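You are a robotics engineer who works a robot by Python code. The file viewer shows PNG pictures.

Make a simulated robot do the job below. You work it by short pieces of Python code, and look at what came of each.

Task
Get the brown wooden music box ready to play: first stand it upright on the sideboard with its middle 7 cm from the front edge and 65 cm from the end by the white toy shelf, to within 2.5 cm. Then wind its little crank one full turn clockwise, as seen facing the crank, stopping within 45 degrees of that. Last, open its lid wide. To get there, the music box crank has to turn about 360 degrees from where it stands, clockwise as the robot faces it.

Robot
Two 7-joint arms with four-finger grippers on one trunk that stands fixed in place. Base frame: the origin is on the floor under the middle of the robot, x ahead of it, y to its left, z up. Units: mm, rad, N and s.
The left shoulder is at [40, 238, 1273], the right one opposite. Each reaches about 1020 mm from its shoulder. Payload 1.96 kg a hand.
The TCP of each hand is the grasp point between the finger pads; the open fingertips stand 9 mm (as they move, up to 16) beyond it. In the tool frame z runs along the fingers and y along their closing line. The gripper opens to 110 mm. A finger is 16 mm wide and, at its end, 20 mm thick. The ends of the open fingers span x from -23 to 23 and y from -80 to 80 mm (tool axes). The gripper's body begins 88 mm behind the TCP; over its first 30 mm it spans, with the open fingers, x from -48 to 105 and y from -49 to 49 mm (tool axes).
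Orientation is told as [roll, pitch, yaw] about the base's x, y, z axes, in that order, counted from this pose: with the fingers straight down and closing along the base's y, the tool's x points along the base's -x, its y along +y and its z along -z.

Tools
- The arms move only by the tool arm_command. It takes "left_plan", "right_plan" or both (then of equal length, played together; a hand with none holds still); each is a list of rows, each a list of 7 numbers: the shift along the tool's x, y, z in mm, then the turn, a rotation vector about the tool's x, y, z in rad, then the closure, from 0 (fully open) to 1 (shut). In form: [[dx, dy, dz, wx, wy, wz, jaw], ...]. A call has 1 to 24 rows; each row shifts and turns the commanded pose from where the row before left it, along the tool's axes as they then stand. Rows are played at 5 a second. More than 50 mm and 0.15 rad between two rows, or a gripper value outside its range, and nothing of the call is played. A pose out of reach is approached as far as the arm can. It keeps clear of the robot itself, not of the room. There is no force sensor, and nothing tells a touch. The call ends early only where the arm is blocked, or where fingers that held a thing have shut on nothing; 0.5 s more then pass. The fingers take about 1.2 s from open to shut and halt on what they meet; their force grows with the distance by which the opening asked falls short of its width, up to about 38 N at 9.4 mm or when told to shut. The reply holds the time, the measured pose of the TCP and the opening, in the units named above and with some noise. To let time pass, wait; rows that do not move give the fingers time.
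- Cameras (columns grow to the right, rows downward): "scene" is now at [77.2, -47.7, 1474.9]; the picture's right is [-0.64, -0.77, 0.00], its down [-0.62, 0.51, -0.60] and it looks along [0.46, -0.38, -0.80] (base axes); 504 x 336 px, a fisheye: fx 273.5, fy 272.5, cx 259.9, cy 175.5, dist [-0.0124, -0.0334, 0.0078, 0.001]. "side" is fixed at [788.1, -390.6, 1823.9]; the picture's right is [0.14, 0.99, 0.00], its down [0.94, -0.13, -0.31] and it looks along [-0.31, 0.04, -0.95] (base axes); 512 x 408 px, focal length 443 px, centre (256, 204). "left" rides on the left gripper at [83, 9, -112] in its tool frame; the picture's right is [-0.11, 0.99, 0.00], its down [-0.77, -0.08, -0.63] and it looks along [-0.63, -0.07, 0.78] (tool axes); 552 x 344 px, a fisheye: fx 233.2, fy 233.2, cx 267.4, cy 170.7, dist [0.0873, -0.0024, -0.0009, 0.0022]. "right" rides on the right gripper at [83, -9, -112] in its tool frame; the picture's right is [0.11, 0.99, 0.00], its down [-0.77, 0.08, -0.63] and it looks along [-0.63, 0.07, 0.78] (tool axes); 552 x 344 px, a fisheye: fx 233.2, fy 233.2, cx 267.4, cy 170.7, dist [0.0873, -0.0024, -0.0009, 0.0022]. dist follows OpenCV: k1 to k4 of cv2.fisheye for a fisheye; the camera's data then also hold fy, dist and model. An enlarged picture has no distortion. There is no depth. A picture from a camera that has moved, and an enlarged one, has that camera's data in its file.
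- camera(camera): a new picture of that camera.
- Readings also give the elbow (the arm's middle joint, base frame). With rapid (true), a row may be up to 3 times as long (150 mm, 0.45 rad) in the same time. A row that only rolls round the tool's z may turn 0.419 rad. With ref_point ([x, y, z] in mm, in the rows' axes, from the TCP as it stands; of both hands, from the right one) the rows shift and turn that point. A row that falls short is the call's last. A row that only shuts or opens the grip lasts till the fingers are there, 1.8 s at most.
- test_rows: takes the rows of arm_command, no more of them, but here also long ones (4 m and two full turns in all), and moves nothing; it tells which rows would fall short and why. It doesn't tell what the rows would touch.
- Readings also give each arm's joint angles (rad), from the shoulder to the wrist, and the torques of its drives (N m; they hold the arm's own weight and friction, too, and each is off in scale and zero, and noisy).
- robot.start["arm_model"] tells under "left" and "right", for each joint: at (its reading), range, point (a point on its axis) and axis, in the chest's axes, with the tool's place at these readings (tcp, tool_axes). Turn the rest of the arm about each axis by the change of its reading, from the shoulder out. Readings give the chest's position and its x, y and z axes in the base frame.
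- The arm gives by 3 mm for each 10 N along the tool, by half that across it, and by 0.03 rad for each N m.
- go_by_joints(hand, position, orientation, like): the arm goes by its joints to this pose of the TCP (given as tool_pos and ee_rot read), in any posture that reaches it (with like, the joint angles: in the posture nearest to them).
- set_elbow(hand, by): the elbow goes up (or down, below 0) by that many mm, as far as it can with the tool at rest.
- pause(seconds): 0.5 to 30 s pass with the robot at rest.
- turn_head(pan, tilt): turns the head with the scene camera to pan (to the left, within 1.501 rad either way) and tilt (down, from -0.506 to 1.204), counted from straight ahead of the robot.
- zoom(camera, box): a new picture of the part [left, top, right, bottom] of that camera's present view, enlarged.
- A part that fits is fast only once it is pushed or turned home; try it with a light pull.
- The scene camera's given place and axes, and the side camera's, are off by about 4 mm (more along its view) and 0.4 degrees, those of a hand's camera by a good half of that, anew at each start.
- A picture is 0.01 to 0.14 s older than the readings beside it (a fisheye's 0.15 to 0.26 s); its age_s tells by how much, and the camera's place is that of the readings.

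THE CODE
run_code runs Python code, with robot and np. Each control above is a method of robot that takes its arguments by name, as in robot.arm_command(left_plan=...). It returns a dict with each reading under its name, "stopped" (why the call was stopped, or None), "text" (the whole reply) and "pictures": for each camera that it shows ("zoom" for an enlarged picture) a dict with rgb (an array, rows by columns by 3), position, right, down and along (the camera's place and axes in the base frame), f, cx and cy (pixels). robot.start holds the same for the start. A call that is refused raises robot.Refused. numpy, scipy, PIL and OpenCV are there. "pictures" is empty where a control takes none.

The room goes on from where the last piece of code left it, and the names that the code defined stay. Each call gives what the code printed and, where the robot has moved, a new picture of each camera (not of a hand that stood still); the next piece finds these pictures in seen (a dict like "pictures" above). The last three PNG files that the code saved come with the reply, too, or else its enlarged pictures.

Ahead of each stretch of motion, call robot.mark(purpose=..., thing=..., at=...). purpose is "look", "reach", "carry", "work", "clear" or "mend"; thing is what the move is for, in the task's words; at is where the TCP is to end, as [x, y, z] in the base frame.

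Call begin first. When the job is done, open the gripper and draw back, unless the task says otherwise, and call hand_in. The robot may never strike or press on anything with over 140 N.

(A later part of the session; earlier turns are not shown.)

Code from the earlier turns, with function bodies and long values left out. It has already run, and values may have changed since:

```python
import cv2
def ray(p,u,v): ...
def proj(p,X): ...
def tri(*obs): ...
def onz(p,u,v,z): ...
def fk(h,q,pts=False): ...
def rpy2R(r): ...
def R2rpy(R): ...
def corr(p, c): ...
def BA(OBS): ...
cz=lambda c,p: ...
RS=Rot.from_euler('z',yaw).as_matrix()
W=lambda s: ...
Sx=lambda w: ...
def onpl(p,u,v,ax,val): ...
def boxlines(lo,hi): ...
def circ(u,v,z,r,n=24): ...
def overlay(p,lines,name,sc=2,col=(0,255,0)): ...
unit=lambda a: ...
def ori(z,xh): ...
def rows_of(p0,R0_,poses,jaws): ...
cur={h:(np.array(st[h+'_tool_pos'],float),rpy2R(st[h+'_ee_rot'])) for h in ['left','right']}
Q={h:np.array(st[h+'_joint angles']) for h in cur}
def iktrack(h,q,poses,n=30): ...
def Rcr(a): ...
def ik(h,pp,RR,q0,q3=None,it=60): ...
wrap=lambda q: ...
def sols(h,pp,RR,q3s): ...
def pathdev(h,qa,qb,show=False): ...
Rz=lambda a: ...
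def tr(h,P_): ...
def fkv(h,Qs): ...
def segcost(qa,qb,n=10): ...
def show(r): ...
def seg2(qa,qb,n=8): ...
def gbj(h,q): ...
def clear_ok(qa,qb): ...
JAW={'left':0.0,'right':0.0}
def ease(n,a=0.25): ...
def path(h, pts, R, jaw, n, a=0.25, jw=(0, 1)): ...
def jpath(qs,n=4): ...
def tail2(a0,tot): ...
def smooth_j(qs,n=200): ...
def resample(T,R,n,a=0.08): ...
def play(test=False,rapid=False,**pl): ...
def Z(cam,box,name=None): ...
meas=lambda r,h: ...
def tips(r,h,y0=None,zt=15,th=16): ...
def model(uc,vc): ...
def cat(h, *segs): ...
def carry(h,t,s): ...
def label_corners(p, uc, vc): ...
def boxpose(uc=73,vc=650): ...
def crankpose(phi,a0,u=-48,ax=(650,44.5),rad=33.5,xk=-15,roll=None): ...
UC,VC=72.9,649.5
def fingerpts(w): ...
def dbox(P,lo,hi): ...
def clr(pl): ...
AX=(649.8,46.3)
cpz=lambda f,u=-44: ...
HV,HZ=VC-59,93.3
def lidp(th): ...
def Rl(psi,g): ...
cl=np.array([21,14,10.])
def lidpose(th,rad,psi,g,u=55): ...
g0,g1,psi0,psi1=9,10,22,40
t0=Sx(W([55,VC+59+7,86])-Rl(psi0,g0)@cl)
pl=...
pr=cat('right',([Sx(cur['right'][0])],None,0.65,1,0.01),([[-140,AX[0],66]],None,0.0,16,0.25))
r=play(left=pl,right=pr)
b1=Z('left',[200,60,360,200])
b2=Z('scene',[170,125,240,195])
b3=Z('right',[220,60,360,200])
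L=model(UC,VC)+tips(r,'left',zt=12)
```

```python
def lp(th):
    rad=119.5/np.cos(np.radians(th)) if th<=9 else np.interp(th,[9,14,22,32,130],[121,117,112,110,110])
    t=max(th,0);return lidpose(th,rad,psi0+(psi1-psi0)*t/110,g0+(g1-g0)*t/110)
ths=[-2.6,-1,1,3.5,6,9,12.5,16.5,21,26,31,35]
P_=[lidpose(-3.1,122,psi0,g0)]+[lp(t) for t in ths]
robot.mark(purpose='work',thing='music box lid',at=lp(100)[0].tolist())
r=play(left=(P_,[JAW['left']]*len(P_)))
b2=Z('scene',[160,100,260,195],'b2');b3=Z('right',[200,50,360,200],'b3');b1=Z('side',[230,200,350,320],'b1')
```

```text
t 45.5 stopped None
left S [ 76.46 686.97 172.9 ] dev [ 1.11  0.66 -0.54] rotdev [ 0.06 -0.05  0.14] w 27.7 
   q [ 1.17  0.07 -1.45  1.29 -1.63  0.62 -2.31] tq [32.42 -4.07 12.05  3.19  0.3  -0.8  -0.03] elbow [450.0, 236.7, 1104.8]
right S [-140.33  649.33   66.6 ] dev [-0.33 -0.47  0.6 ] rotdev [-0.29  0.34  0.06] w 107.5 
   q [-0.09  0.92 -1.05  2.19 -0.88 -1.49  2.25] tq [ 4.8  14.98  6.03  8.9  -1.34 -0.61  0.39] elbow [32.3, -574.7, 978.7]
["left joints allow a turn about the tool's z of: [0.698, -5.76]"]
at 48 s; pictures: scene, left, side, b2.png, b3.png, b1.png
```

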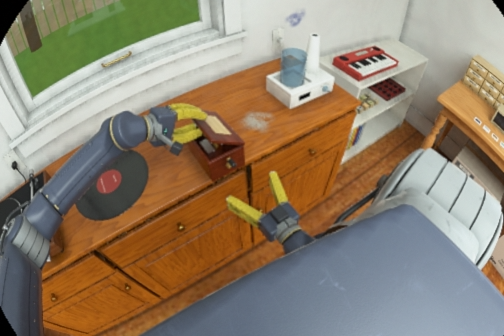

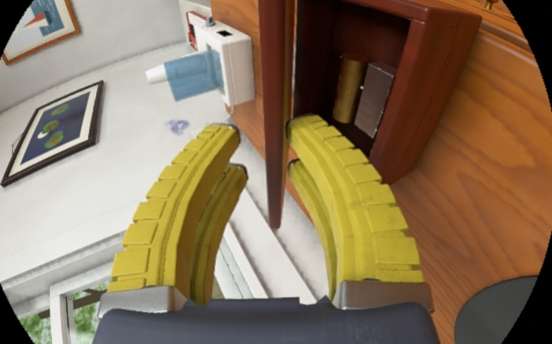

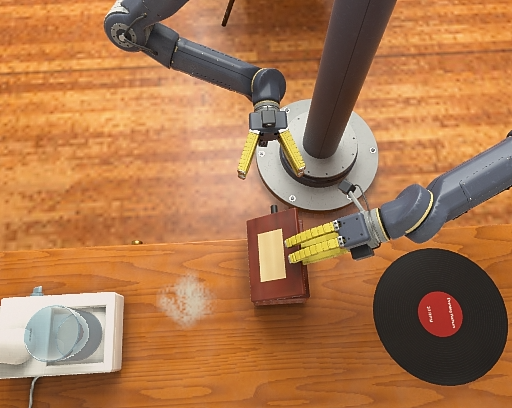

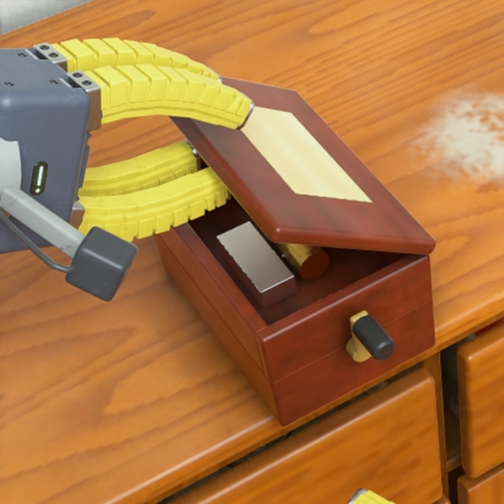

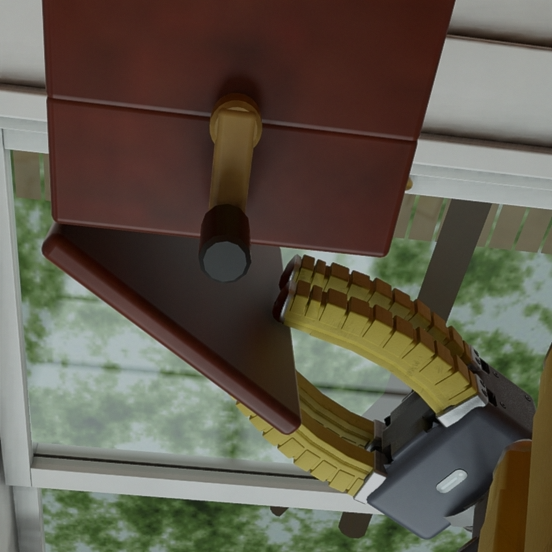

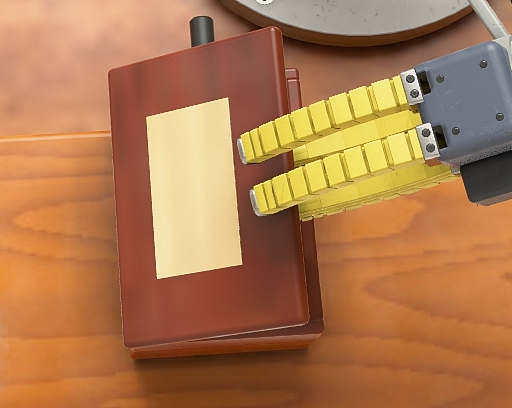

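```python
P_=[lp(35+58*s) for s in ease(13,0.3)]
r=play(left=(P_,[JAW['left']]*len(P_)))
b2=Z('scene',[170,90,275,195],'b2');b3=Z('right',[170,50,360,230],'b3');b1=Z('side',[210,190,340,320],'b1')
```

```text
t 53.0 stopped None
left S [ 77.32 586.18 221.6 ] dev [ 1.54 -1.66  1.25] rotdev [ 0.15 -0.15 -0.22] w 27.7 
   q [ 1.35 -0.19 -1.54  1.07 -1.7   0.75 -2.14] tq [33.79 -3.7  10.76  1.42  0.16 -0.78  0.04] elbow [457.1, 122.5, 1178.1]
right S [-140.33  649.33   66.7 ] dev [-0.33 -0.47  0.7 ] rotdev [-0.26  0.29  0.06] w 107.5 
   q [-0.09  0.92 -1.05  2.19 -0.88 -1.49  2.25] tq [ 4.53 14.8   6.02  8.7  -1.31 -0.57  0.47] elbow [32.3, -574.7, 978.7]
["left joints allow a turn about the tool's z of: [0.873, -5.411]"]
at 55 s; pictures: scene, left, side, b2.png, b3.png, b1.png
```

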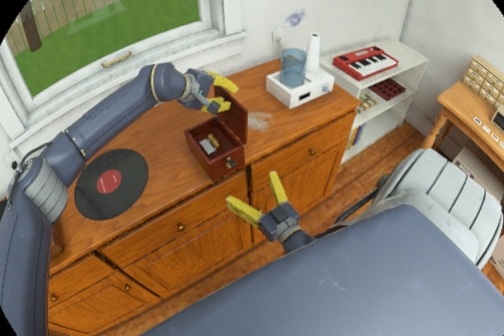

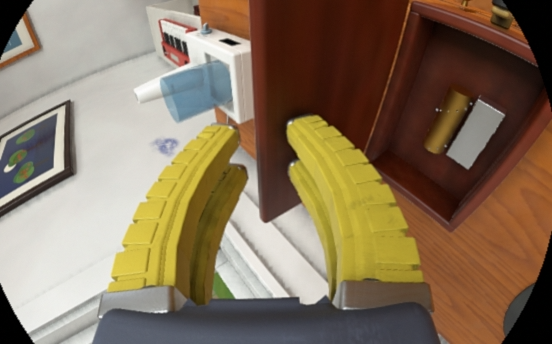

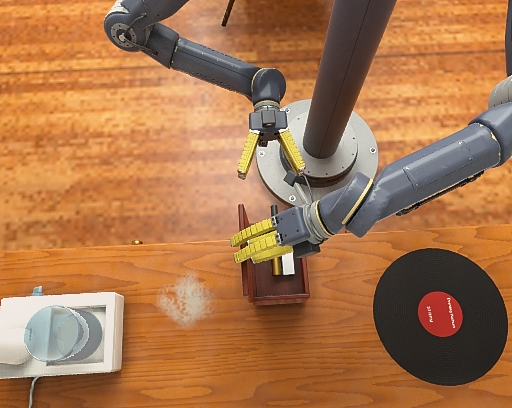

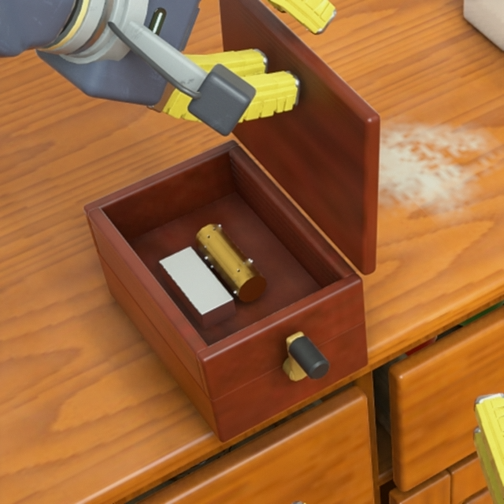

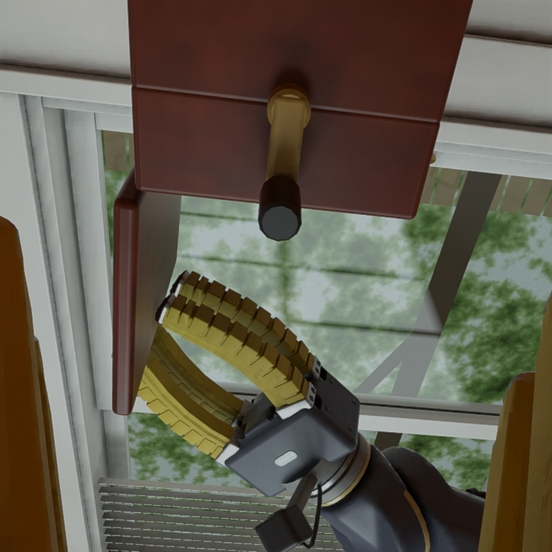

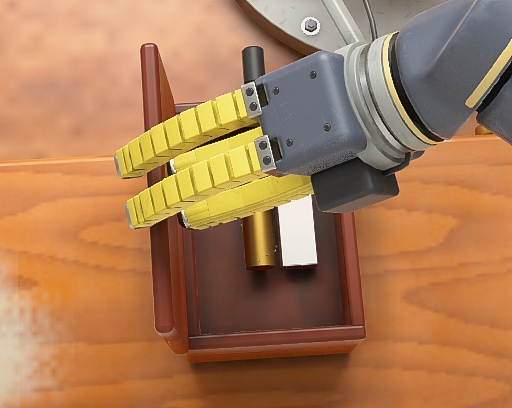

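```python
print('lid top near',Sx(tri((cz('scene',b2),374,119),(cz('side',b1),149,46))[0]))
Xt=Sx(tri((cz('scene',b2),374,119),(cz('side',b1),149,46))[0]);print('angle',np.degrees(np.arctan2(Xt[2]-HZ,Xt[1]-HV))-np.degrees(4/125))
def snap(): return cv2.cvtColor(Z('right',[290,70,350,130])['rgb'],cv2.COLOR_RGB2GRAY).astype(np.float32)
def boxshift(a,b):
    t=a[150:430,130:400];m=cv2.matchTemplate(b,t,cv2.TM_SQDIFF);l=cv2.minMaxLoc(m)[2];return l[0]-130,l[1]-150
ref=Z('right',[200,15,350,135],'b0')
P_=[lp(93+8*s) for s in ease(4,0.3)]
r=play(left=(P_,[JAW['left']]*len(P_)))
b2=Z('scene',[170,90,275,195],'b2');b3=Z('right',[200,15,350,135],'b3');b1=Z('side',[210,190,340,320])
```

```text
lid top near [-12.51 575.95 215.23]
angle 94.97199609152983
t 59.2 stopped None
left S [ 75.98 572.42 218.7 ] dev [0.14 0.17 0.24] rotdev [ 0.24  0.1  -0.01] w 27.9 
   q [ 1.36 -0.24 -1.54  1.01 -1.69  0.78 -2.15] tq [33.3  -4.9  10.59  2.55  0.21 -1.07  0.01] elbow [453.3, 101.1, 1181.9]
right S [-140.25  649.54   66.7 ] dev [-0.25 -0.26  0.7 ] rotdev [-0.3   0.33 -0.  ] w 107.5 
   q [-0.09  0.92 -1.05  2.19 -0.88 -1.49  2.25] tq [ 4.54 14.05  6.35  8.53 -1.41 -0.55  0.38] elbow [28.8, -572.8, 980.0]
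["left joints allow a turn about the tool's z of: [0.873, -5.411]"]
at 61 s; pictures: scene, left, side, b0.png, b2.png, b3.png
```

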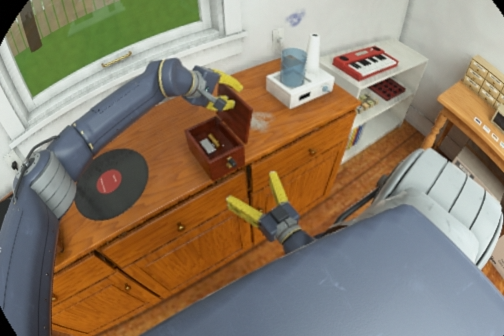

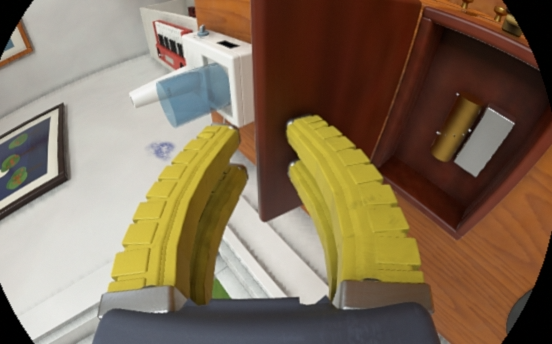

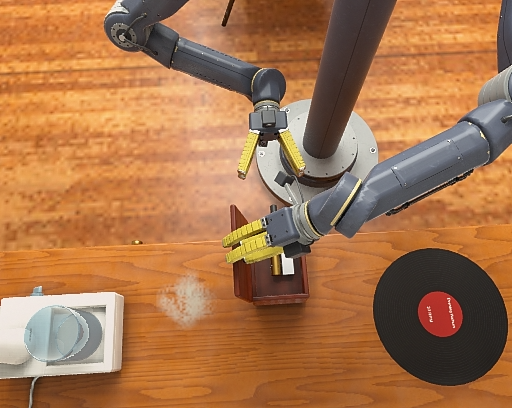

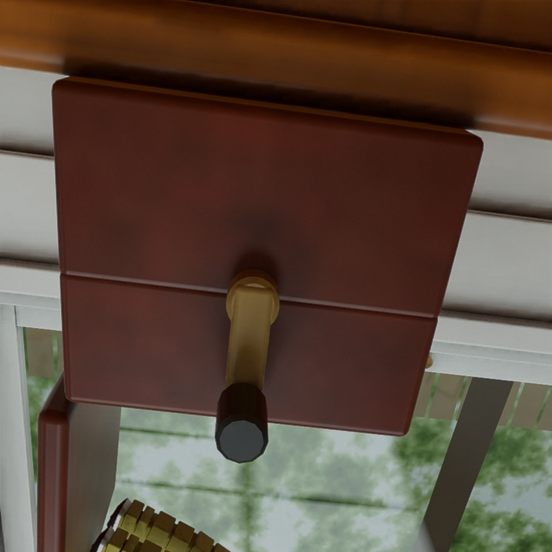

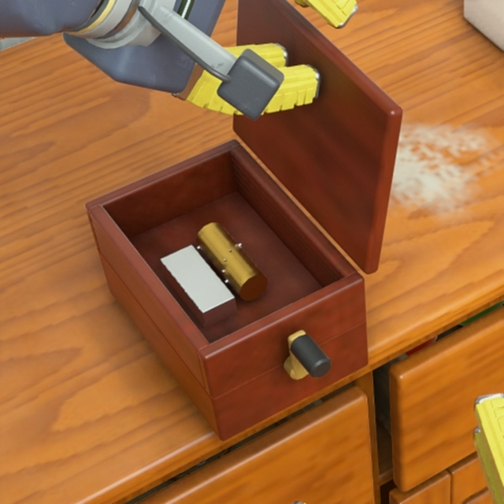

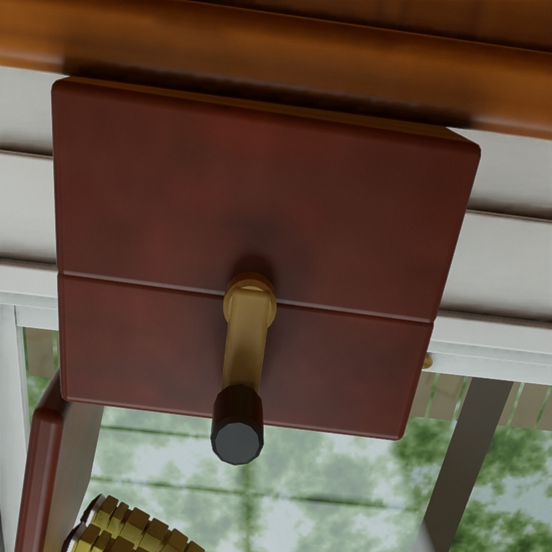

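```python
p,R=cur['left'];s0=Sx(p);back=-(RS.T@R[:,2])
end=s0+back*130+[-25,25,0]
robot.mark(purpose='clear',thing='music box lid',at=W(end).tolist())
r=play(left=path('left',[s0+back*40,end],None,0.0,13,0.45,(0.2,1)))
b2=Z('scene',[170,90,275,195],'b2');b3=Z('right',[160,10,350,200],'b3');b1=Z('side',[210,190,340,320],'b1')
```

```text
t 65.6 stopped None
left S [ 35.1  696.49 300.6 ] dev [ 1.77 -0.93  1.16] rotdev [0.24 0.1  0.17] w 109.1 
   q [ 1.5   0.1  -1.55  1.55 -1.81  0.8  -1.83] tq [33.12 -0.77 13.11  1.17  0.   -0.84  0.02] elbow [483.1, 252.5, 1241.0]
right S [-140.34  649.43   66.7 ] dev [-0.34 -0.37  0.7 ] rotdev [-0.26  0.29  0.11] w 107.5 
   q [-0.09  0.92 -1.05  2.19 -0.88 -1.49  2.25] tq [ 4.04 13.89  5.8   8.85 -1.38 -0.64  0.37] elbow [28.7, -574.1, 981.7]
["left joints allow a turn about the tool's z of: [1.047, -5.585]"]
at 66 s; pictures: scene, left, side, b2.png, b3.png, b1.png
```

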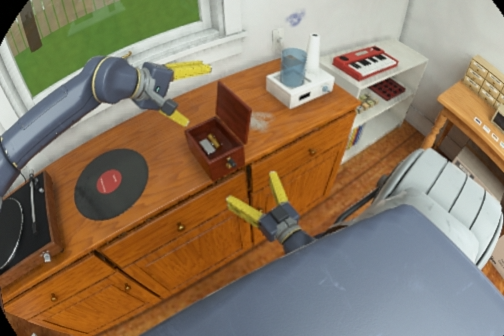

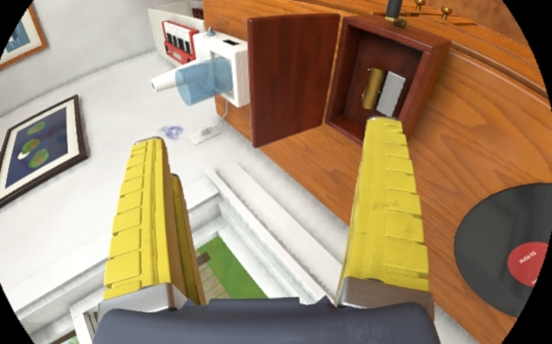

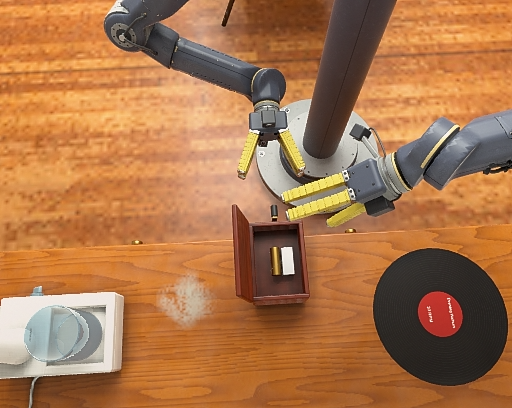

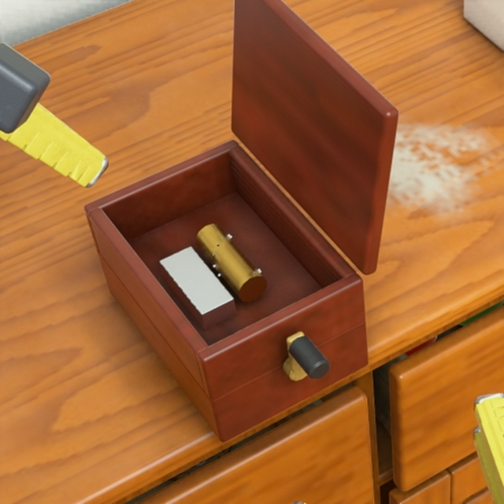

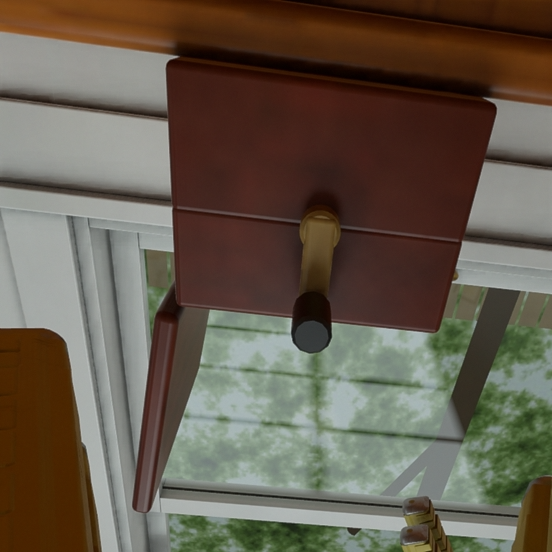

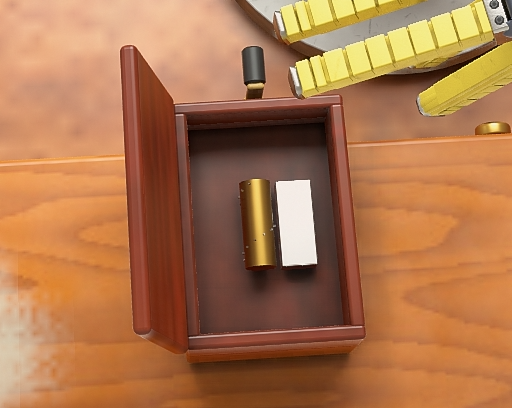

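```python
sc,sd=cz('scene',b2),cz('side',b1)
Xt=Sx(tri((sc,391,112),(sd,128,48))[0]);print('lid angle',np.degrees(np.arctan2(Xt[2]-HZ,Xt[1]-HV))-np.degrees(4/125))
C=[Sx(tri((sc,*a),(sd,*b))[0]) for a,b in [((202,354),(342,95)),((85,207),(365,337)),((236,141),(188,347)),((362,277),(170,104))]]
print(np.array(C),np.mean(C,0))
K=Sx(tri((sc,318,367),(sd,252,48))[0]);print('knob',K,'deg from top',np.degrees(np.arctan2(VC-K[1],K[2]-46.3)))
n1=Z('side',[0,200,512,408],'n1');n2=Z('scene',[170,90,275,195],'n2')
```

```text
lid angle 100.76951374408604
[[-10.26 706.86  92.52]
 [155.52 708.13  86.51]
 [155.45 590.09  86.62]
 [-10.56 587.99  89.43]] [ 72.54 648.27  88.77]
knob [-51.58 648.27  80.51] deg from top 2.060451992618198
at 66 s; pictures: n1.png, n2.png
```

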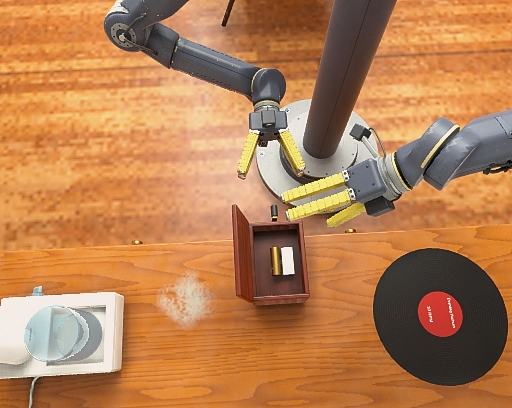

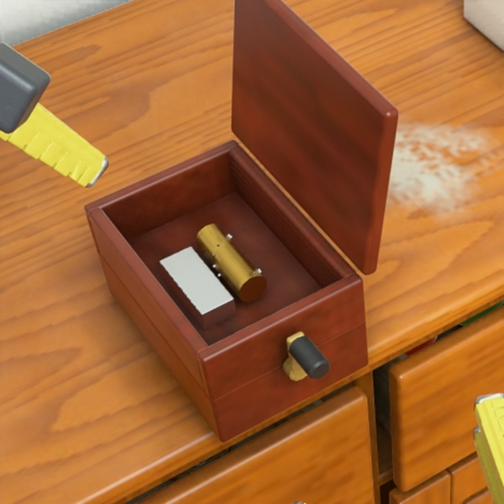

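Request:
hand_in()

```text
Handed in.
```

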